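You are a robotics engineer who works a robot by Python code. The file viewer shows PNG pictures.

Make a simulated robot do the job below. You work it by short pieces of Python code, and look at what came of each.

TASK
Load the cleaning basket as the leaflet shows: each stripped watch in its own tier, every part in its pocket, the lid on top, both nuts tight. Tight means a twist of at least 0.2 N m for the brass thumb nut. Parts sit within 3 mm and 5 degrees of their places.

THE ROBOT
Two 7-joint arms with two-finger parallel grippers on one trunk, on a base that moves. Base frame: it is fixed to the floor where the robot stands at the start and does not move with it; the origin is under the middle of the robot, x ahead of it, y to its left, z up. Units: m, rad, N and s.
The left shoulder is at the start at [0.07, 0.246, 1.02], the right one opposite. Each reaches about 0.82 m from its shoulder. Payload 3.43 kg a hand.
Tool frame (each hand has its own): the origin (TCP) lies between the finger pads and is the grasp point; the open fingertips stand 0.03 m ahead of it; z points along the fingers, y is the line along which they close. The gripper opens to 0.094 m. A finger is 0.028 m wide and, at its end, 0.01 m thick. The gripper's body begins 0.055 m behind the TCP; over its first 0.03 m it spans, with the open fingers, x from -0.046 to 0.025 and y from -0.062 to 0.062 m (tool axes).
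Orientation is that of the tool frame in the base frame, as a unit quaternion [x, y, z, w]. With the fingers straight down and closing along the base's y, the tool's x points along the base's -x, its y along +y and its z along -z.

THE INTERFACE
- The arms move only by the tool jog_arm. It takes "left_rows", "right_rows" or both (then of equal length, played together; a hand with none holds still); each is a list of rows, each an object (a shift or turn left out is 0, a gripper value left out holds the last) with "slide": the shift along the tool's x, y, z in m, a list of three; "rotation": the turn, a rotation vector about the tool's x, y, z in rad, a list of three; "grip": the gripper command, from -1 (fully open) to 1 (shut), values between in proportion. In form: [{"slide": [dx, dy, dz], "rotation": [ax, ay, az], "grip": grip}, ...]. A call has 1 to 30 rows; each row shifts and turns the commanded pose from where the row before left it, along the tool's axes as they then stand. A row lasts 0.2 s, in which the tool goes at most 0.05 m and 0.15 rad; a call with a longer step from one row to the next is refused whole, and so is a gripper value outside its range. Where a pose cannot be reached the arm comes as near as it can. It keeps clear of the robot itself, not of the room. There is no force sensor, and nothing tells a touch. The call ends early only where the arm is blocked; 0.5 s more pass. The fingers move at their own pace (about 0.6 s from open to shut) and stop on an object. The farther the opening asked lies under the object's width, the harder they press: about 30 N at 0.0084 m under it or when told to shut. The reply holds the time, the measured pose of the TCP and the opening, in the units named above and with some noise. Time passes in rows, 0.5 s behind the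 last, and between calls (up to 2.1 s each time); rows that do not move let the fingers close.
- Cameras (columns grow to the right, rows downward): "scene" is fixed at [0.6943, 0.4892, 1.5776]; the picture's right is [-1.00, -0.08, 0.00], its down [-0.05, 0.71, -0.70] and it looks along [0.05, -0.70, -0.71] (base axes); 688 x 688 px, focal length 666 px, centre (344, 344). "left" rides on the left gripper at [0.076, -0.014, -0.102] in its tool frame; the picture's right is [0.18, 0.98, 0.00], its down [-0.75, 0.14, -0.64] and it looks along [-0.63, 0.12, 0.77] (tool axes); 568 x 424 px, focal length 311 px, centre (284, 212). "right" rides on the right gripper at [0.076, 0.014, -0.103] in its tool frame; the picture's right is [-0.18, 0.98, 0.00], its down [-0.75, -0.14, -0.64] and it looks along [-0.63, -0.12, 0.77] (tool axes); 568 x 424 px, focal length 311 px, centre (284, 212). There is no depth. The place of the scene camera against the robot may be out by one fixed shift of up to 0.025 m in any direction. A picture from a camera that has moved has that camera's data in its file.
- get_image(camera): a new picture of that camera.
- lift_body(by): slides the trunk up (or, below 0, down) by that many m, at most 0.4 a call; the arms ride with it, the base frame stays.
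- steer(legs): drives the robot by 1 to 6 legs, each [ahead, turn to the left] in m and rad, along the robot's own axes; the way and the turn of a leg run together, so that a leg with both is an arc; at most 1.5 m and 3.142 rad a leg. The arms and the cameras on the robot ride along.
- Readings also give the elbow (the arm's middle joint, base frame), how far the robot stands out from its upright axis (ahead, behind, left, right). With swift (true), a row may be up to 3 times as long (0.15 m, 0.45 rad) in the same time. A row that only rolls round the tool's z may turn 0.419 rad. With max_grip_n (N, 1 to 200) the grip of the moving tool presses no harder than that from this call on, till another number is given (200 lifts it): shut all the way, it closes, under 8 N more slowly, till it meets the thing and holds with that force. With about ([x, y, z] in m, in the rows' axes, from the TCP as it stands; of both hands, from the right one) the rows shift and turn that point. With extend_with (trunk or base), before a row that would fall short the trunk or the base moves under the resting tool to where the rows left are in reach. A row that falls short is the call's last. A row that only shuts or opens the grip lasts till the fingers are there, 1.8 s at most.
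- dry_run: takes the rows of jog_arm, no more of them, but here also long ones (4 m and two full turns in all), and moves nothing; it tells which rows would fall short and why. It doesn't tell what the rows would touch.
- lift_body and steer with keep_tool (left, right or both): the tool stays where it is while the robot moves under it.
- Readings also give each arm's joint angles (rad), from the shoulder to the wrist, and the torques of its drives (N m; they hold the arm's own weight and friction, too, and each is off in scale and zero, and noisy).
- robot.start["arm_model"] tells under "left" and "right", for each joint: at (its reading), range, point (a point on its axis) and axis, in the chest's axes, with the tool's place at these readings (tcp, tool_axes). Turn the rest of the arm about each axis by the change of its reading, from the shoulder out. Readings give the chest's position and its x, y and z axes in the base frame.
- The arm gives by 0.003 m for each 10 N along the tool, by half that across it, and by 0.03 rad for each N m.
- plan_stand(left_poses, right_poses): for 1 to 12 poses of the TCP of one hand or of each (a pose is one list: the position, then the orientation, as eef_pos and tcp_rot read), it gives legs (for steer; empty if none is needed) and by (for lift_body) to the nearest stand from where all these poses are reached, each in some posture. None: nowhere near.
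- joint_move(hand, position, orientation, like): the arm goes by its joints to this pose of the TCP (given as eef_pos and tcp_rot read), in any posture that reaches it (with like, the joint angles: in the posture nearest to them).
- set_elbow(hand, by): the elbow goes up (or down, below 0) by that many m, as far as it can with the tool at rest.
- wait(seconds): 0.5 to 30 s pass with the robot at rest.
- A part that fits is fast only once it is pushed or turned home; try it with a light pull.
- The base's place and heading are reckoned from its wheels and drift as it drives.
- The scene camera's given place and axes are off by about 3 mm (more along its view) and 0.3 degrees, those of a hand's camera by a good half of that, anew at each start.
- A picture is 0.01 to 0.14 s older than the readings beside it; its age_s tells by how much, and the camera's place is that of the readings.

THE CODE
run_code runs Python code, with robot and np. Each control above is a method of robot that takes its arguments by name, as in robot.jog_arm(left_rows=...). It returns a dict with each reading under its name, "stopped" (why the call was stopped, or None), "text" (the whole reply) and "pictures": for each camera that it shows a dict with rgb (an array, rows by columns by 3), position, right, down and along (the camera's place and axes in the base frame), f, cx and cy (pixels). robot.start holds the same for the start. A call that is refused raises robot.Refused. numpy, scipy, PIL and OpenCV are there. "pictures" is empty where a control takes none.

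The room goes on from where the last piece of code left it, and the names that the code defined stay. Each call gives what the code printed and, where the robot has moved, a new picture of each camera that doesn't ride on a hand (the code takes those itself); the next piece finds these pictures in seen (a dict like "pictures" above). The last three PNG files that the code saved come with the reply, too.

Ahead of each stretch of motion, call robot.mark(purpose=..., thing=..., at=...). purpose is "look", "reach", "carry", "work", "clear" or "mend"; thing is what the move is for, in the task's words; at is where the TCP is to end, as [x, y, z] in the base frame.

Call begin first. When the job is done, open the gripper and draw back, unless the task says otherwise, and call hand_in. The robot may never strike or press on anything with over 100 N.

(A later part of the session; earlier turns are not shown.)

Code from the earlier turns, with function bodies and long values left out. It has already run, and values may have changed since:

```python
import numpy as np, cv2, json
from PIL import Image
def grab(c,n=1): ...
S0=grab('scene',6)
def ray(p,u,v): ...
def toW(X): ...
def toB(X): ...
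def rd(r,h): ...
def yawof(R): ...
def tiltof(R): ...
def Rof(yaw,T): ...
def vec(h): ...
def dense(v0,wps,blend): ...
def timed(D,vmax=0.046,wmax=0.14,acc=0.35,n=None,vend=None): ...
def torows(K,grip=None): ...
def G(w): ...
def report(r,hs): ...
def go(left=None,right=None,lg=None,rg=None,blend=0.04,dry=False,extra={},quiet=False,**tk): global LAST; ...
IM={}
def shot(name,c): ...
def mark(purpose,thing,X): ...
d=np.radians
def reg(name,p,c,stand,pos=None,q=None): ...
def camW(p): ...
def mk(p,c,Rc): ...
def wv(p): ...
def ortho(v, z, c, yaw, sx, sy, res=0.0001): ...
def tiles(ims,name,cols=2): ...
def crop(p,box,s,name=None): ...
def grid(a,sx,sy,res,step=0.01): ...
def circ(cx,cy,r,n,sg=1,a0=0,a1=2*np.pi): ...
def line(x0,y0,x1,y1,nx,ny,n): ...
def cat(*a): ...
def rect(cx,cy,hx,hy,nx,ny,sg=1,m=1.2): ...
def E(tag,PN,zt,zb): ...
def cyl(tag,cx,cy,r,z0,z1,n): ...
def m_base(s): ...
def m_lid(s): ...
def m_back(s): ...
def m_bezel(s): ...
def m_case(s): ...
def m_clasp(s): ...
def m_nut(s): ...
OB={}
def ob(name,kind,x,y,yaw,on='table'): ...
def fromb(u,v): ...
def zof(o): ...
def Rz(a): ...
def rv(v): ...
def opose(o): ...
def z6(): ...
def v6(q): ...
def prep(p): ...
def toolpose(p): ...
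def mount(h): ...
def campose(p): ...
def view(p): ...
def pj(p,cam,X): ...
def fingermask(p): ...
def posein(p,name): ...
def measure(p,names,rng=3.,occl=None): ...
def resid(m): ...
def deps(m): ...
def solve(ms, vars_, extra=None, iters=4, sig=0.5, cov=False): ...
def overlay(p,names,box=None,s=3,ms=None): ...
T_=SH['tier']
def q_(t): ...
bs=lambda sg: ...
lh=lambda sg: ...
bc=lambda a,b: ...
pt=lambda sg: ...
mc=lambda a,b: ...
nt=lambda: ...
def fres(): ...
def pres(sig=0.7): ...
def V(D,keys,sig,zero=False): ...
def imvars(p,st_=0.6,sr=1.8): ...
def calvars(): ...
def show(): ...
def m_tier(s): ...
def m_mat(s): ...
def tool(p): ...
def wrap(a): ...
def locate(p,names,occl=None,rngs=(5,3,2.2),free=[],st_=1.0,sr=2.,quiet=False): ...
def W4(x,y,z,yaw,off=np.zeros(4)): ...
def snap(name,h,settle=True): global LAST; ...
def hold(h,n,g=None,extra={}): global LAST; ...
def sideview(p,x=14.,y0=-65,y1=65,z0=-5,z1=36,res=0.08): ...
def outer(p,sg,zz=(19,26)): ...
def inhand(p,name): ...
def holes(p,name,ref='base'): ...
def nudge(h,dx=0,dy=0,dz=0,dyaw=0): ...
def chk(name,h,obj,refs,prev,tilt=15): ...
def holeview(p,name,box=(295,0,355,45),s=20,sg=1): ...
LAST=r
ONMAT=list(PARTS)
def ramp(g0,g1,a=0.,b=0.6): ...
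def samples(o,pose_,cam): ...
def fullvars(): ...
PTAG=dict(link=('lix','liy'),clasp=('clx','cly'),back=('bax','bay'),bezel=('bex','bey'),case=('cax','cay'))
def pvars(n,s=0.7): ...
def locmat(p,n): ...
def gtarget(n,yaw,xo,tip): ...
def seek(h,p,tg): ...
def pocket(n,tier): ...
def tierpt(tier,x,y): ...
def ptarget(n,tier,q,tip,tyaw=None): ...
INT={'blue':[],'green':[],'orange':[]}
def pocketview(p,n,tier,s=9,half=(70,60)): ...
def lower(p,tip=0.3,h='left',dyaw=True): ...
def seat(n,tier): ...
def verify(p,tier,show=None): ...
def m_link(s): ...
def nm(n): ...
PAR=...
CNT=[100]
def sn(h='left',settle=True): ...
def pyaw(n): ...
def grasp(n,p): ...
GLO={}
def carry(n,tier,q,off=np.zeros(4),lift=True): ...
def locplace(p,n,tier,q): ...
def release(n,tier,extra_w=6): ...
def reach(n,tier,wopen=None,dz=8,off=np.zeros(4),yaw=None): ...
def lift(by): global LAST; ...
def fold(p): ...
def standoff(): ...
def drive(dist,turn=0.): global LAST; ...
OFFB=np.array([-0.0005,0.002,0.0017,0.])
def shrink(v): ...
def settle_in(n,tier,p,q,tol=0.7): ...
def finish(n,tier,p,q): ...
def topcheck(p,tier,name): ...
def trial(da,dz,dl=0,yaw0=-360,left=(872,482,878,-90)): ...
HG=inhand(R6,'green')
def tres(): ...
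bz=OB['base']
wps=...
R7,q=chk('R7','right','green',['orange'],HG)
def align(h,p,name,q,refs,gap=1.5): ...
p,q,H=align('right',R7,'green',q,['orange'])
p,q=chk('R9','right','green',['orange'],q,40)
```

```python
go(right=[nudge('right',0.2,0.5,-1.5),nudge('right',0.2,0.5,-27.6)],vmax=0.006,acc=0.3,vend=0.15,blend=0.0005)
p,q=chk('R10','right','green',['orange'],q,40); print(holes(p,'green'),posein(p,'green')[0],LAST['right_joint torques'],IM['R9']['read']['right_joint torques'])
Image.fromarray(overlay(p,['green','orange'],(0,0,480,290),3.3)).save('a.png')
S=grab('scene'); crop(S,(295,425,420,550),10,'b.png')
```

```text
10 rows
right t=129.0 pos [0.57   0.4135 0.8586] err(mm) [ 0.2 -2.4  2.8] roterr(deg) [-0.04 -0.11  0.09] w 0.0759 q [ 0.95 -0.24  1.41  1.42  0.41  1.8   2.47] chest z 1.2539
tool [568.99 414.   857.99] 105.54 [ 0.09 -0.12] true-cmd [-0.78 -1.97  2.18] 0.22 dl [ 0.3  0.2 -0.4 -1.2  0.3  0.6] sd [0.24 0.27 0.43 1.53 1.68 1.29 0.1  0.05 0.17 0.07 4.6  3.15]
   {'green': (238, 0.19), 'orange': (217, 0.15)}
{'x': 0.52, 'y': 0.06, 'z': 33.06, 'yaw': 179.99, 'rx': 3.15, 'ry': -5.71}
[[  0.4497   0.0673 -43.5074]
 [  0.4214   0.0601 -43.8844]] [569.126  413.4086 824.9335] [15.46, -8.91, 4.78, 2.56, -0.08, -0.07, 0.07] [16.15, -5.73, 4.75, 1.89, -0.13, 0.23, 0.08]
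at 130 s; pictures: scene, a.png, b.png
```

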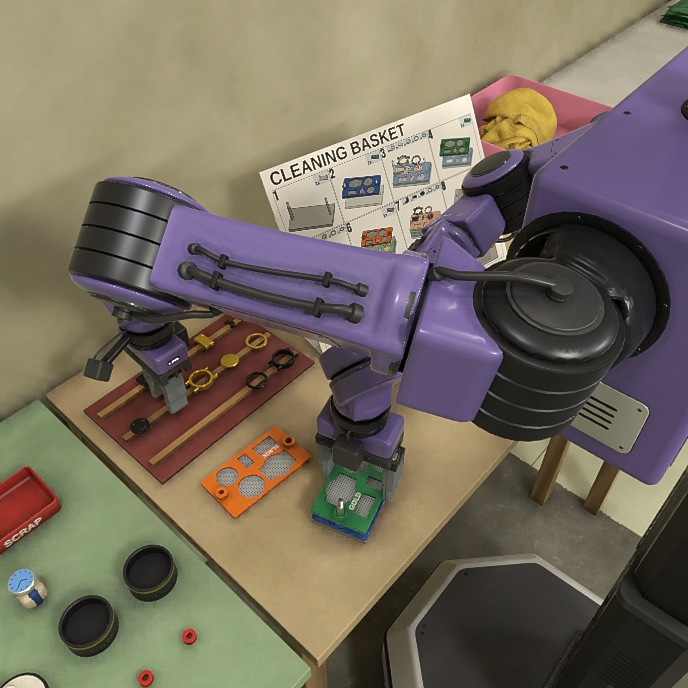

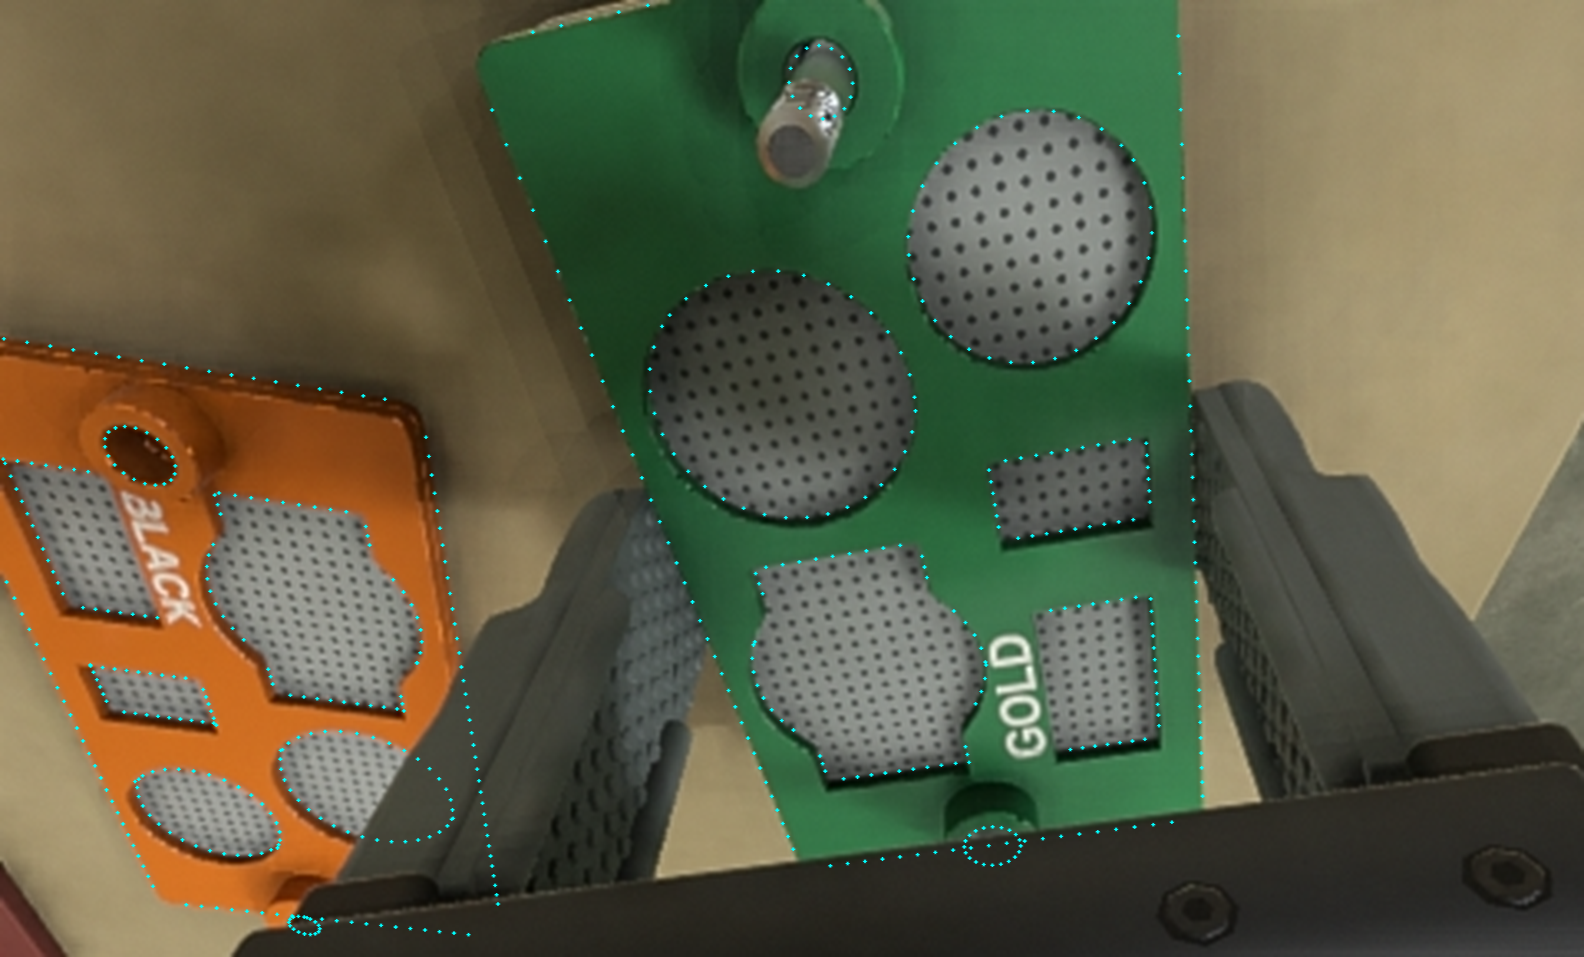

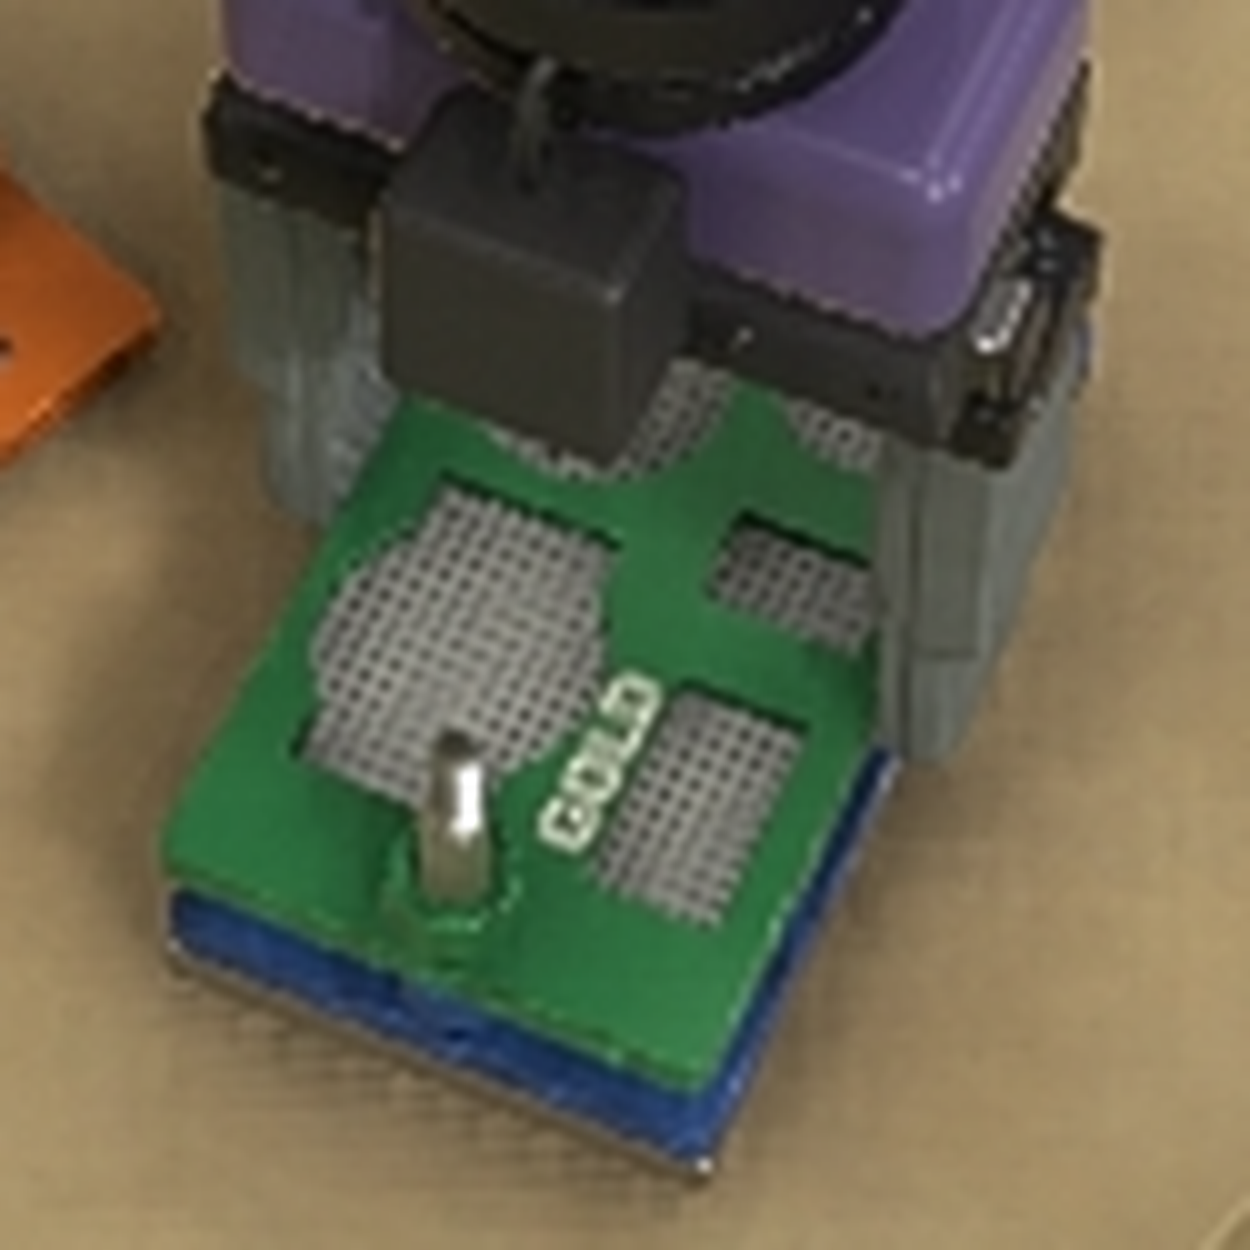

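```python
t,R=posein(p,'green'); OB['green'].update(x=t[0],y=t[1],yaw=105.55,on='stack',dz=OB['blue']['dz']+T_['hb']+0.2)
mark('clear','green tier',[0.568,0.413,0.912])
hold('right',1,G(0.088))
p=sn('right',False); locate(p,['green','orange'],free=V(OB['green'],['x','y','yaw','dz'],1.)); print(OB['green'])
ld=OB['lid']; c=vec('right')
wps=[[c[0],c[1],0.916],W4(590,250,916,bz['yaw']-360),W4(615,0,888,150-360),W4(ld['x']+14,ld['y']+3,880,ld['yaw']-180)]
r=go(right=wps,blend=[0.02,0.08,0.08],dry=True)
if 'every row' in r['text']:
    mark('reach','lid',[ld['x']/1000,ld['y']/1000,0.88])
    go(right=wps,blend=[0.02,0.08,0.08],rg=ramp(G(0.088),G(0.05),0.4,0.8))
    R11=snap('R11','right'); locate(R11,['lid','nut2'],st_=2)
    Image.fromarray(overlay(R11,['lid','nut2','nut1'],(0,0,568,290),2.8,R11['ms'])).save('a.png')
```

```text
right t=130.2 pos [0.5703 0.4138 0.8585] err(mm) [ 0.5 -2.1  2.7] roterr(deg) [-0.04 -0.11  0.19] w 0.0878 q [ 0.95 -0.24  1.41  1.41  0.41  1.8   2.47] chest z 1.2539
tool [569.26 414.25 857.82] 105.56 [ 0.1  -0.13] true-cmd [-0.51 -1.72  2.01] 0.23 dl [ 0.3  0.2 -0.5 -1.2  0.2  0. ] sd [0.25 0.26 0.4  1.41 1.54 1.31 0.26 0.27 0.1  0.4 ]
   {'green': (258, 0.2), 'orange': (185, 0.13)}
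{'kind': 'tier', 'x': 569.1640151513582, 'y': 413.334852384492, 'yaw': 105.57060360548846, 'on': 'stack', 'dz': 24.49459391987679}
19 rows: every row is in reach
19 rows
right t=134.5 pos [ 0.5763 -0.1265  0.8798] err(mm) [-1.4 -3.4 -0.2] roterr(deg) [ 0.05 -0.1   0.27] w 0.05 q [1.33 1.74 1.09 2.37 0.7  1.25 0.18] chest z 1.2541
tool [ 575.94 -125.66  881.12] -166.01 [0.08 0.19] true-cmd [-1.83 -2.56  1.12] 0.15 dl [-0.7  0.3  0.9  1.3  0.8 -0. ] sd [0.16 0.14 0.26 1.32 1.86 1.17]
   {'lid': (123, 0.26), 'nut2': (11, 0.22)}
at 135 s; pictures: scene, a.png
```

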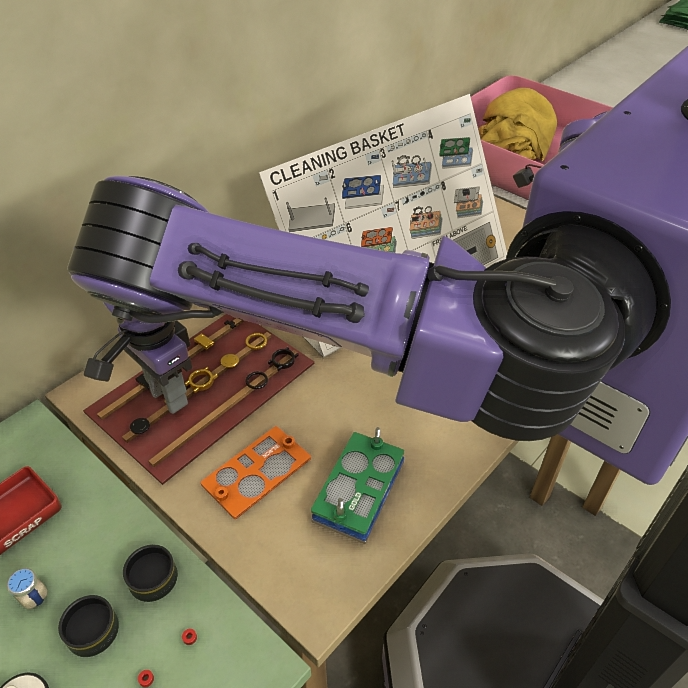

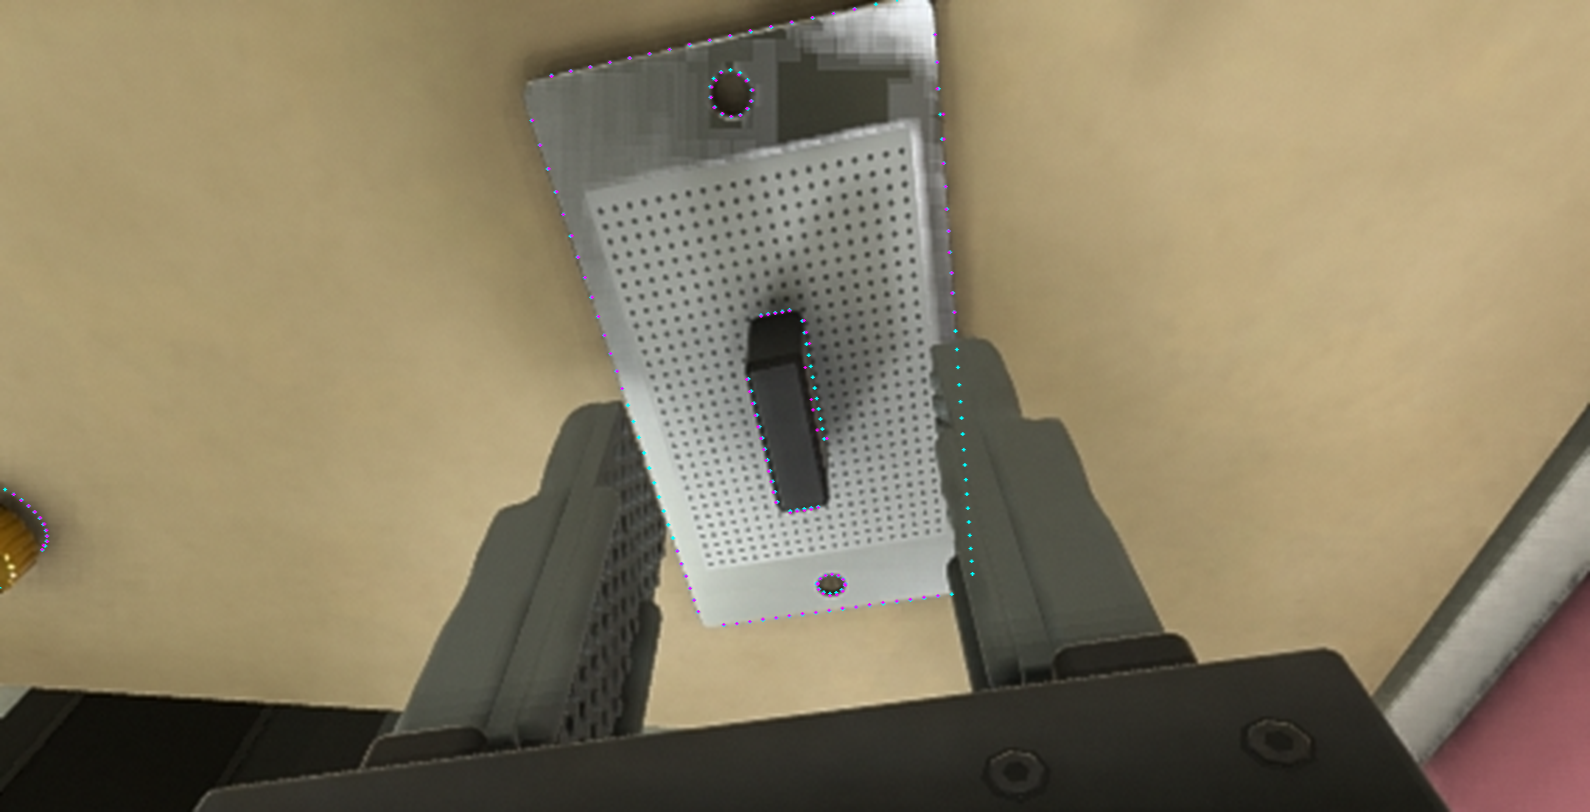

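```python
def safe_go(**k):
    import io,contextlib
    with contextlib.redirect_stdout(io.StringIO()): r=go(dry=True,**k)
    if 'every row' not in r['text']: print(r['text']); raise RuntimeError('dry run fails')
    return go(**k)
def carrywps(n,tier,q,off,lift=True,up=12):
    k=OB[n]['kind']; pr=PAR[k]; rnd=k in('back','bezel')
    tg=ptarget(n,tier,q,pr['rel']+4.5,OB[tier]['yaw']-180 if rnd else None)
    c=vec('left'); zt=max(876,tg[2]+up); kx=T_[PTAG[k][0]]; v=tierpt(tier,np.clip(kx,-22,22),-62)
    f=0.85; yv=np.degrees(c[3])*(1-f)+tg[3]*f
    return ([[c[0],c[1],0.876]] if lift else [])+[W4(v[0],v[1],zt+4,yv,off),W4(tg[0],tg[1],zt,tg[3],off),W4(*tg,off)],tg
def carry(n,tier,q,off=np.zeros(4),lift=True):
    wps,tg=carrywps(n,tier,q,off,lift); mark('carry',nm(n),(tg[:3]-[0,0,4.5])/1000)
    safe_go(left=wps,blend=[0.04,0.05,0.025][-len(wps)+1:],vend=0.12)
def reach(n,tier,dz=8,off=np.zeros(4),yaw=None):
    pr=PAR[OB[n]['kind']]; tg=gtarget(n,pyaw(n) if yaw is None else yaw,pr['xo'],pr['tip']+dz); mark('reach',nm(n),(tg[:3]-[0,0,dz])/1000)
    c=vec('left'); t,R=opose(OB[tier]); lx=(R.T@(c[:3]*1000-t))[0]; v=tierpt(tier,np.clip(lx,-22,22),-62)
    zt=max(876,t[2]+T_['t']+30+18); yv=np.degrees(c[3])*.9+tg[3]*.1
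    w0=LAST['left_width']; w1=(pr['w']+12)/1000
    safe_go(left=[[c[0],c[1],zt/1000],W4(v[0],v[1],zt+4,yv,off),W4(tg[0],tg[1],876,tg[3],off),W4(*tg,off)],lg=(ramp(G(w0),G(w1),0.35,0.7) if abs(w1-w0)>0.003 else None),blend=[0.008,0.05,0.05],vend=0.12)
    p=sn(); locmat(p,n); return p
def pickcarry(n,tier,p):
    pg,q=grasp(n,p)
    assert abs(LAST['left_width']*1000-PAR[OB[n]['kind']]['w'])<1.6
    ONMAT.remove(n); GLO['q']=q; GLO['pg']=pg
    carry(n,tier,q,OFFB)
    p=sn(); q=locplace(p,n,tier,q)
    tiles([overlay(pg,[n],(220,80,360,210),6,pg['ms']),pocketview(p,n,tier,5,(84,78))],'b.png'); return p,q
OFFB=np.array([-0.0005,0.0018,0.0022,0.]); OFFM=np.array([-0.0002,0.0017,0.0027,0.])
n='Glink'; mark('reach',nm(n),[0.871,0.482,0.844])
p=sn(settle=False); locmat(p,n)
p,q=pickcarry(n,'green',p)
```

```text
tool [871.57 482.38 853.52] -94.48 [0.01 0.08] true-cmd [-0.36  1.34  3.54] -0.05 dl [-0.4 -1.2  0.1  0.6 -1.5  0.8] sd [0.07 0.12 0.08 1.4  0.81 0.7  0.12 0.12 0.73]
   {'mat': (163, 0.19), 'Gcase': (70, 0.32), 'Glink': (48, 0.16), 'Kback': (22, 0.42), 'Kclasp': (37, 0.25), 'orange': (49, 0.25)}
   Glink 871.5 481.35 85.6
4 rows
left t=136.0 pos [0.8731 0.4823 0.8433] err(mm) [1.1 1.3 2.9] roterr(deg) [ 0.    0.   -0.18] w 0.0322 q [ 1.69  0.42  0.6   1.23 -0.78 -0.91 -0.9 ] chest z 1.2541
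left t=137.2 pos [0.8733 0.482  0.8432] err(mm) [1.4 1.  2.8] roterr(deg) [ 0.    0.   -0.18] w 0.0194 q [ 1.69  0.42  0.6   1.23 -0.78 -0.91 -0.9 ] chest z 1.2541
tool [872.54 482.13 843.66] -94.48 [-0.    0.03] true-cmd [0.6  1.12 3.21] -0.09 dl [ 0.1 -1.3 -0.2  0.6 -1.9  0.4] sd [0.07 0.1  0.07 1.33 0.86 0.76 0.14 0.15 1.02]
   {'mat': (172, 0.21), 'Gcase': (22, 0.36), 'Glink': (29, 0.11), 'Kback': (23, 0.42), 'Kclasp': (44, 0.26), 'orange': (29, 0.85)}
   Glink 872.24 481.08 85.4
   inhand {'x': -1.08, 'y': -0.21, 'z': 30.87, 'yaw': -0.1, 'rx': 0.0, 'ry': 0.0}
14 rows
left t=140.5 pos [0.5487 0.4074 0.8673] err(mm) [-0.8  2.5  2.9] roterr(deg) [ 0.22 -0.08 -0.41] w 0.0194 q [ 1.99  0.32  0.35  2.45 -2.1  -0.72  1.12] chest z 1.253
tool [547.98 406.93 866.36] -74.8 [-0.06  0.22] true-cmd [-1.61  1.95  1.93] -0.37 dl [-0.1 -0.8 -0.3  0.5 -0.3  0. ] sd [0.14 0.11 0.21 1.71 1.91 1.41 0.14 0.13 0.68]
   {'green': (127, 0.19), 'Glink': (29, 0.22)}
   inhand {'x': -0.9, 'y': -0.18, 'z': 30.87, 'yaw': -0.01} part-pocket [-1.37  0.4   4.95] yaw -0.38 tips over tier 5.83
at 141 s; pictures: scene, b.png
```

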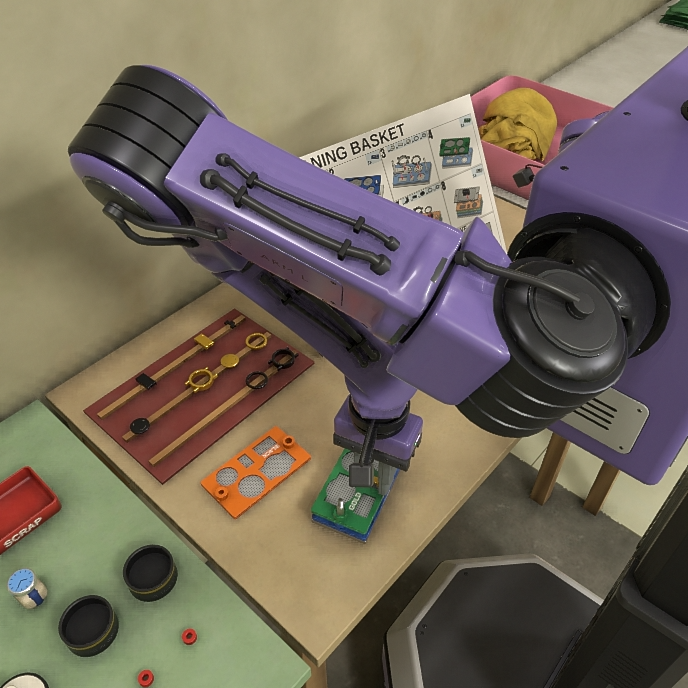

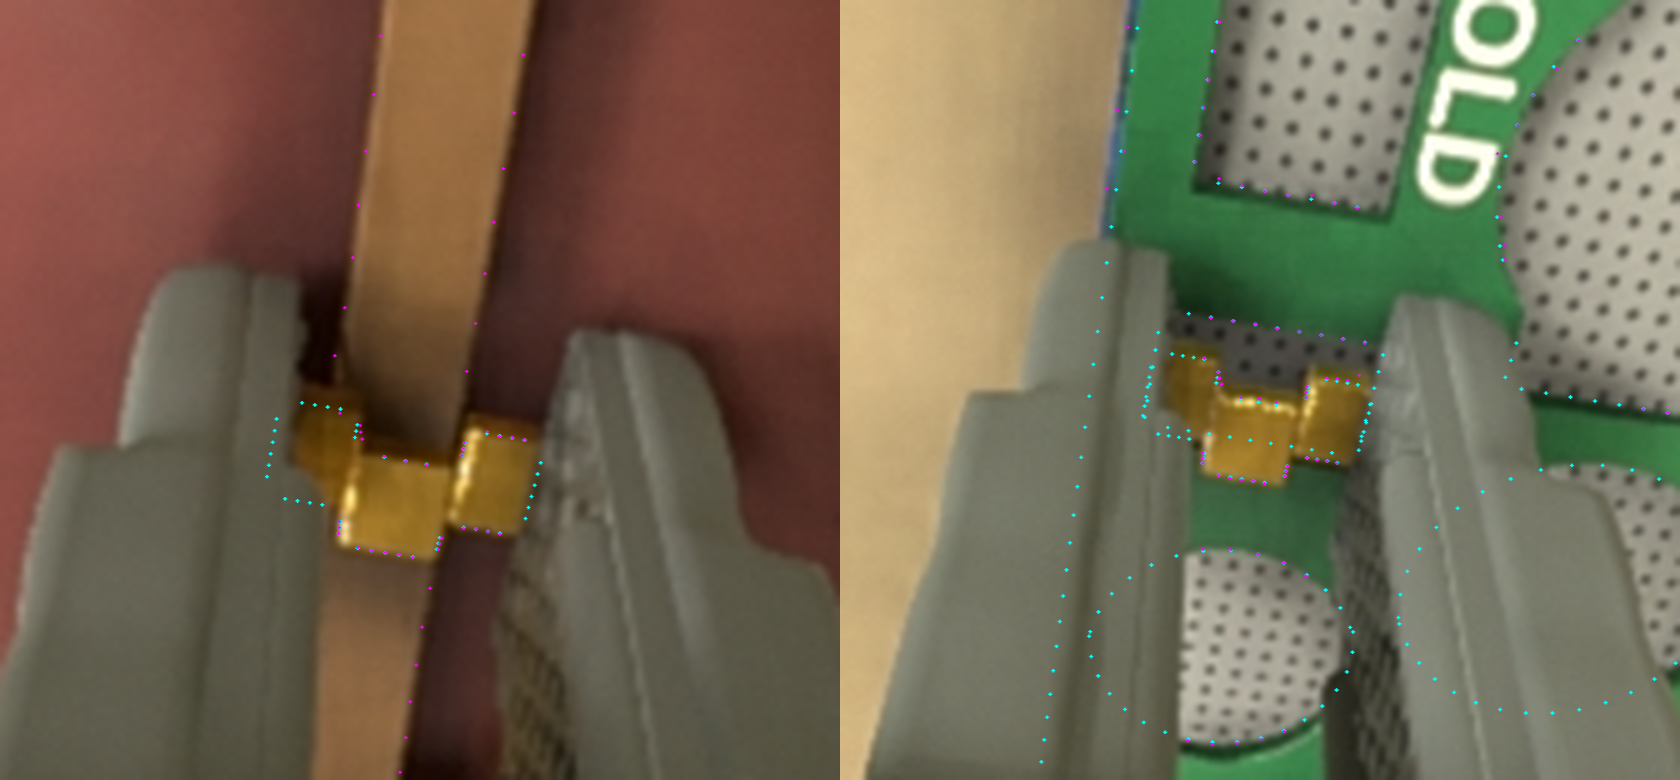

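```python
def verify(p,tier):
    p['skip']={tier:[OB[k]['kind'] for k in INT[tier]]+['hb','hs']}
    fr=sum([pvars(n,1.) for n in INT[tier]],[])
    locate(p,[tier]+INT[tier],occl=['base']+INT[tier],free=fr,st_=p.get('st',1.0))
    for n in INT[tier]:
        X,yw=pocket(n,tier); e=Rz(-d(yw))@(np.r_[OB[n]['x'],OB[n]['y'],X[2]]-X); print('  ',n,'in tier frame',e[:2].round(2),round(wrap(OB[n]['yaw']-yw),1))
p,q,ok=finish(n,'green',p,q)
```

```text
3 rows
left t=141.9 pos [0.5501 0.4059 0.8609] err(mm) [-0.4  1.1  0.4] roterr(deg) [ 0.15  0.07 -0.29] w 0.0194 q [ 1.97  0.32  0.35  2.43 -2.1  -0.72  1.13] chest z 1.253
tool [549.24 406.44 861.72] -74.3 [-0.02  0.15] true-cmd [-1.26  1.67  1.25] -0.18 dl [-0.2 -0.6  0.1  0.3 -0.1  0.3] sd [0.14 0.11 0.21 1.71 1.91 1.41 0.14 0.13 0.68]
   {'green': (126, 0.23), 'Glink': (29, 0.23)}
   inhand {'x': -0.94, 'y': -0.16, 'z': 30.87, 'yaw': -0.08} part-pocket [-0.04 -0.17  0.32] yaw 0.05 tips over tier 1.19
left t=142.9 pos [0.5501 0.4057 0.8609] err(mm) [-0.4  1.   0.4] roterr(deg) [ 0.15  0.07 -0.29] w 0.0262 q [ 1.97  0.32  0.36  2.43 -2.1  -0.72  1.13] chest z 1.253
tool [549.4  406.28 861.55] -74.33 [-0.02  0.16] true-cmd [-1.11  1.52  1.07] -0.2 dl [-0.1 -0.7  0.1  0.4 -0.3 -0.2] sd [0.14 0.11 0.2  1.65 1.92 1.48 0.15 0.14 0.77]
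   {'green': (121, 0.24), 'Glink': (42, 0.15)}
   Glink in tier frame [-0.2   0.32] -0.0
at 143 s; pictures: scene, a.png
```

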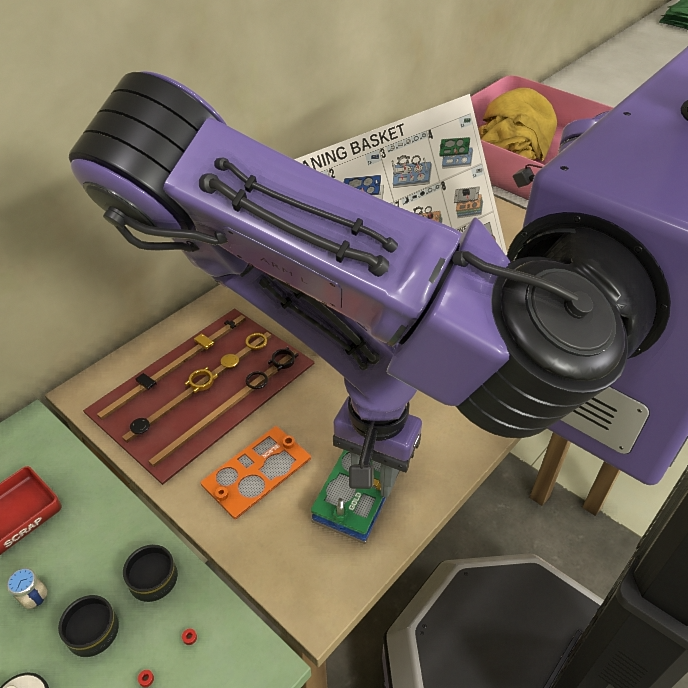

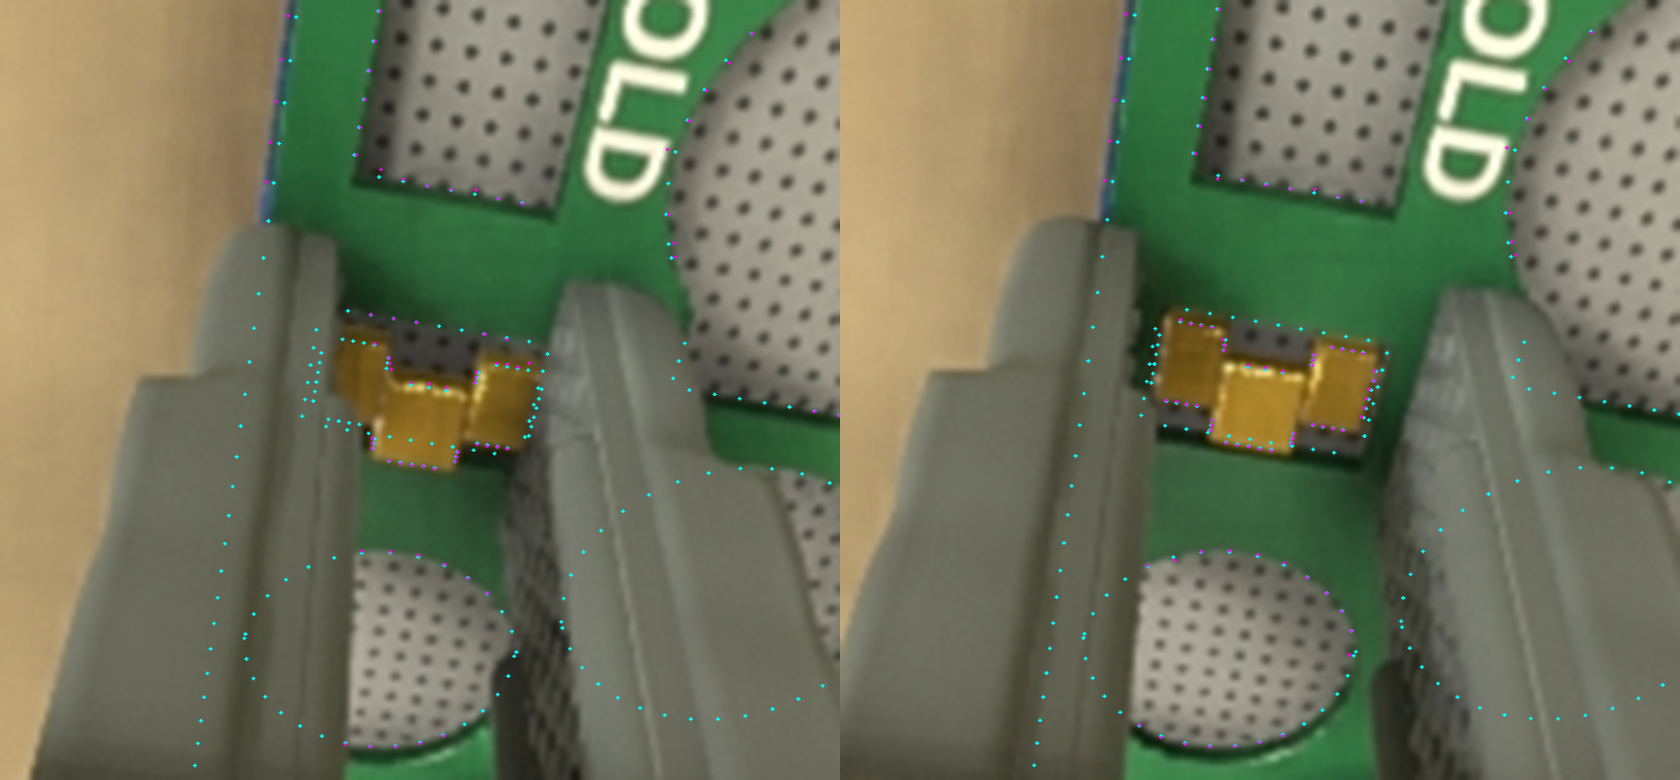

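```python
v=view(S0); t0,R0t=toolpose(IM['L0'])
for uv,yy in (((467.8,490),-15),((465,500),15),((464.5,546),15),((497,548),15)):
    o_,dr=ray(v,*uv); o2=R0t.T@(o_-t0); d2=R0t.T@dr; print(uv,(o2+d2*(yy-o2[1])/d2[1]).round(0))
for uv,yy in (((500,372),0),((487,432),30),((520,358),-30),((492,480),0)):
    o_,dr=ray(v,*uv); o2=R0t.T@(o_-t0); d2=R0t.T@dr; print(uv,(o2+d2*(yy-o2[1])/d2[1]).round(0))
n='Gback'; p=reach(n,'green',off=OFFM); p,q=pickcarry(n,'green',p)
```

```text
(467.8, 490) [-45. -15. -92.]
(465, 500) [ -53.   15. -126.]
(464.5, 546) [-45.  15. -63.]
(497, 548) [-21.  15. -63.]
(500, 372) [ -46.    0. -239.]
(487, 432) [ -53.   30. -221.]
(520, 358) [ -28.  -30. -221.]
(492, 480) [ -34.    0. -129.]
14 rows
left t=146.1 pos [0.8684 0.3693 0.8505] err(mm) [-0.9 -0.4  2. ] roterr(deg) [ 0.25 -0.26 -0.06] w 0.0407 q [ 1.69  0.21  0.64  1.22 -0.78 -0.94 -0.61] chest z 1.2524
tool [867.67 370.24 850.7 ] -91.41 [0.26 0.15] true-cmd [-1.54  0.52  2.22] 0.02 dl [ 0.1 -0.3 -0.1  0.9 -0.8  0.5] sd [0.06 0.07 0.07 1.21 0.87 0.62 0.11 0.12]
   {'mat': (119, 0.16), 'Kcase': (35, 0.44), 'Kbezel': (66, 0.25), 'Gbezel': (65, 0.15), 'Gback': (40, 0.14), 'Gcase': (67, 0.29), 'Gclasp': (31, 0.11)}
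   Gback 868.82 367.48 0.0
3 rows
left t=147.5 pos [0.8696 0.3726 0.8441] err(mm) [-0.9  1.6  3.1] roterr(deg) [ 0.15 -0.21 -0.04] w 0.0407 q [ 1.67  0.2   0.64  1.2  -0.78 -0.93 -0.62] chest z 1.2524
left t=148.5 pos [0.8693 0.3728 0.8438] err(mm) [-1.2  1.9  2.8] roterr(deg) [ 0.1  -0.31 -0.04] w 0.0272 q [ 1.67  0.2   0.64  1.2  -0.78 -0.93 -0.62] chest z 1.2524
tool [868.48 372.44 843.6 ] -91.39 [0.26 0.14] true-cmd [-1.98  1.48  2.63] 0.07 dl [ 0.  -1.5 -0.3  0.4  0.5  0.3] sd [0.05 0.07 0.07 1.23 0.8  0.62 0.17 0.12]
   {'mat': (124, 0.19), 'Kcase': (43, 0.46), 'Kbezel': (73, 0.26), 'Gbezel': (28, 0.16), 'Gback': (27, 0.12), 'Gcase': (72, 0.24), 'Gclasp': (39, 0.12)}
   Gback 868.45 367.93 0.0
   inhand {'x': -4.59, 'y': -0.05, 'z': 30.8, 'yaw': -88.61, 'rx': 0.0, 'ry': 0.0}
14 rows
left t=151.6 pos [0.5597 0.3754 0.8654] err(mm) [ 0.4 -0.7  0.8] roterr(deg) [ 0.18 -0.18 -0.47] w 0.0271 q [ 2.01  0.14  0.41  2.39 -2.03 -0.63  1.18] chest z 1.2538
tool [559.2  376.18 865.8 ] -74.86 [0.16 0.17] true-cmd [-0.06  0.15  1.17] -0.43 dl [ 1.2  0.1 -0.4 -0.4 -0.  -0.3] sd [0.14 0.11 0.22 1.83 1.95 1.49 0.12 0.21]
   {'green': (116, 0.22), 'Gback': (24, 0.08)}
   inhand {'x': -4.46, 'y': 0.06, 'z': 30.8, 'yaw': -88.61} part-pocket [ 0.52 -1.43  4.46] yaw 0.0 tips over tier 5.27
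at 152 s; pictures: scene, b.png
```

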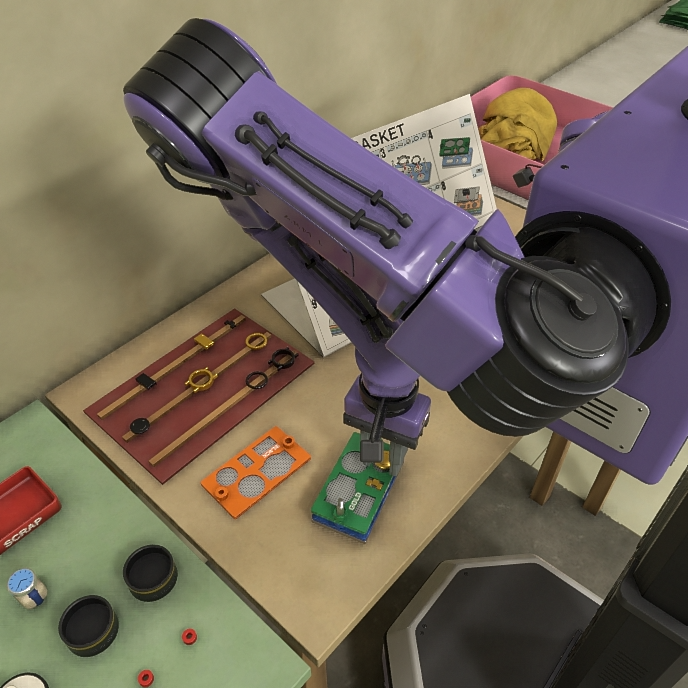

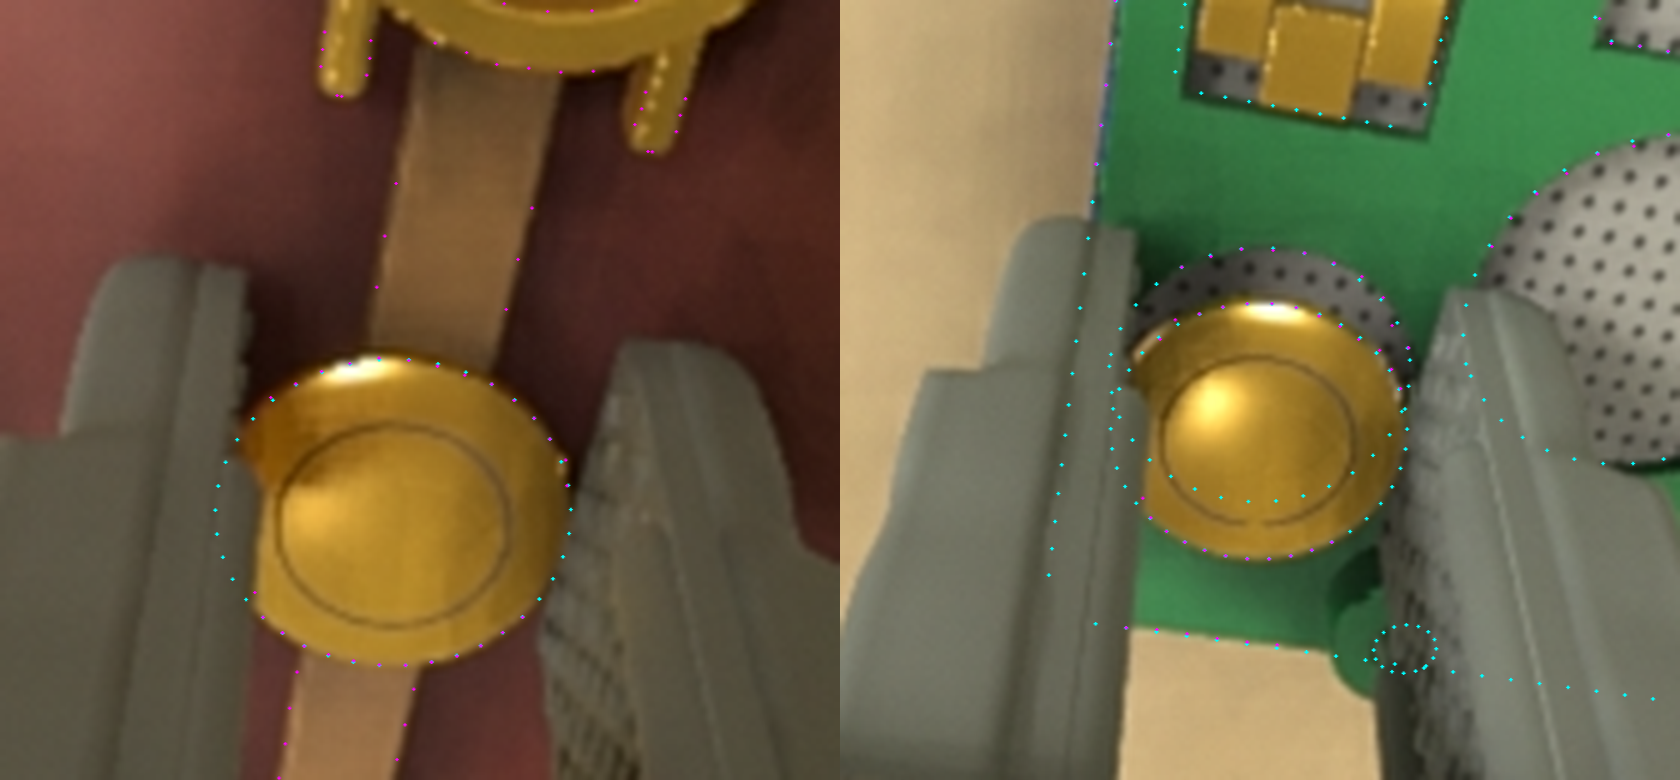

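```python
def seated(n,tier,tol=1.4):
    o=OB[n]; X,yw=pocket(n,tier); return np.hypot(o['x']-X[0],o['y']-X[1])<tol
p,q,ok=finish(n,'green',p,q)
```

```text
3 rows
left t=153.0 pos [0.5579 0.379  0.8631] err(mm) [-1.1  2.   1.9] roterr(deg) [ 0.29 -0.22  0.01] w 0.0271 q [ 2.    0.15  0.4   2.38 -2.04 -0.63  1.19] chest z 1.2538
tool [558.66 378.05 862.83] -74.37 [0.19 0.3 ] true-cmd [-0.3   1.04  1.67] 0.06 dl [ 0.6 -0.8 -0.6  0.2 -0.  -0. ] sd [0.17 0.11 0.26 1.79 1.93 1.5  0.11 0.18]
   {'green': (110, 0.2), 'Gback': (25, 0.08)}
   inhand {'x': -4.48, 'y': -0.05, 'z': 30.8, 'yaw': -88.61} part-pocket [-0.06  0.48  1.48] yaw 0.0 tips over tier 2.3
left t=154.5 pos [0.5594 0.3776 0.8622] err(mm) [0.4 0.6 1. ] roterr(deg) [ 0.29 -0.22  0.01] w 0.0343 q [ 2.    0.14  0.41  2.38 -2.04 -0.63  1.19] chest z 1.2538
tool [558.82 377.74 862.74] -74.38 [0.19 0.32] true-cmd [-0.15  0.74  1.58] 0.05 dl [-0.  -0.6 -0.3  0.3 -0.  -0.1] sd [0.16 0.11 0.23 1.74 1.92 1.5  0.13 0.11 0.62 0.16 0.15]
   {'green': (105, 0.2), 'Glink': (48, 0.2), 'Gback': (37, 0.19)}
   Glink in tier frame [-0.22  0.34] -0.4
   Gback in tier frame [ 0.37 -0.05] 0.0
at 155 s; pictures: scene, a.png
```

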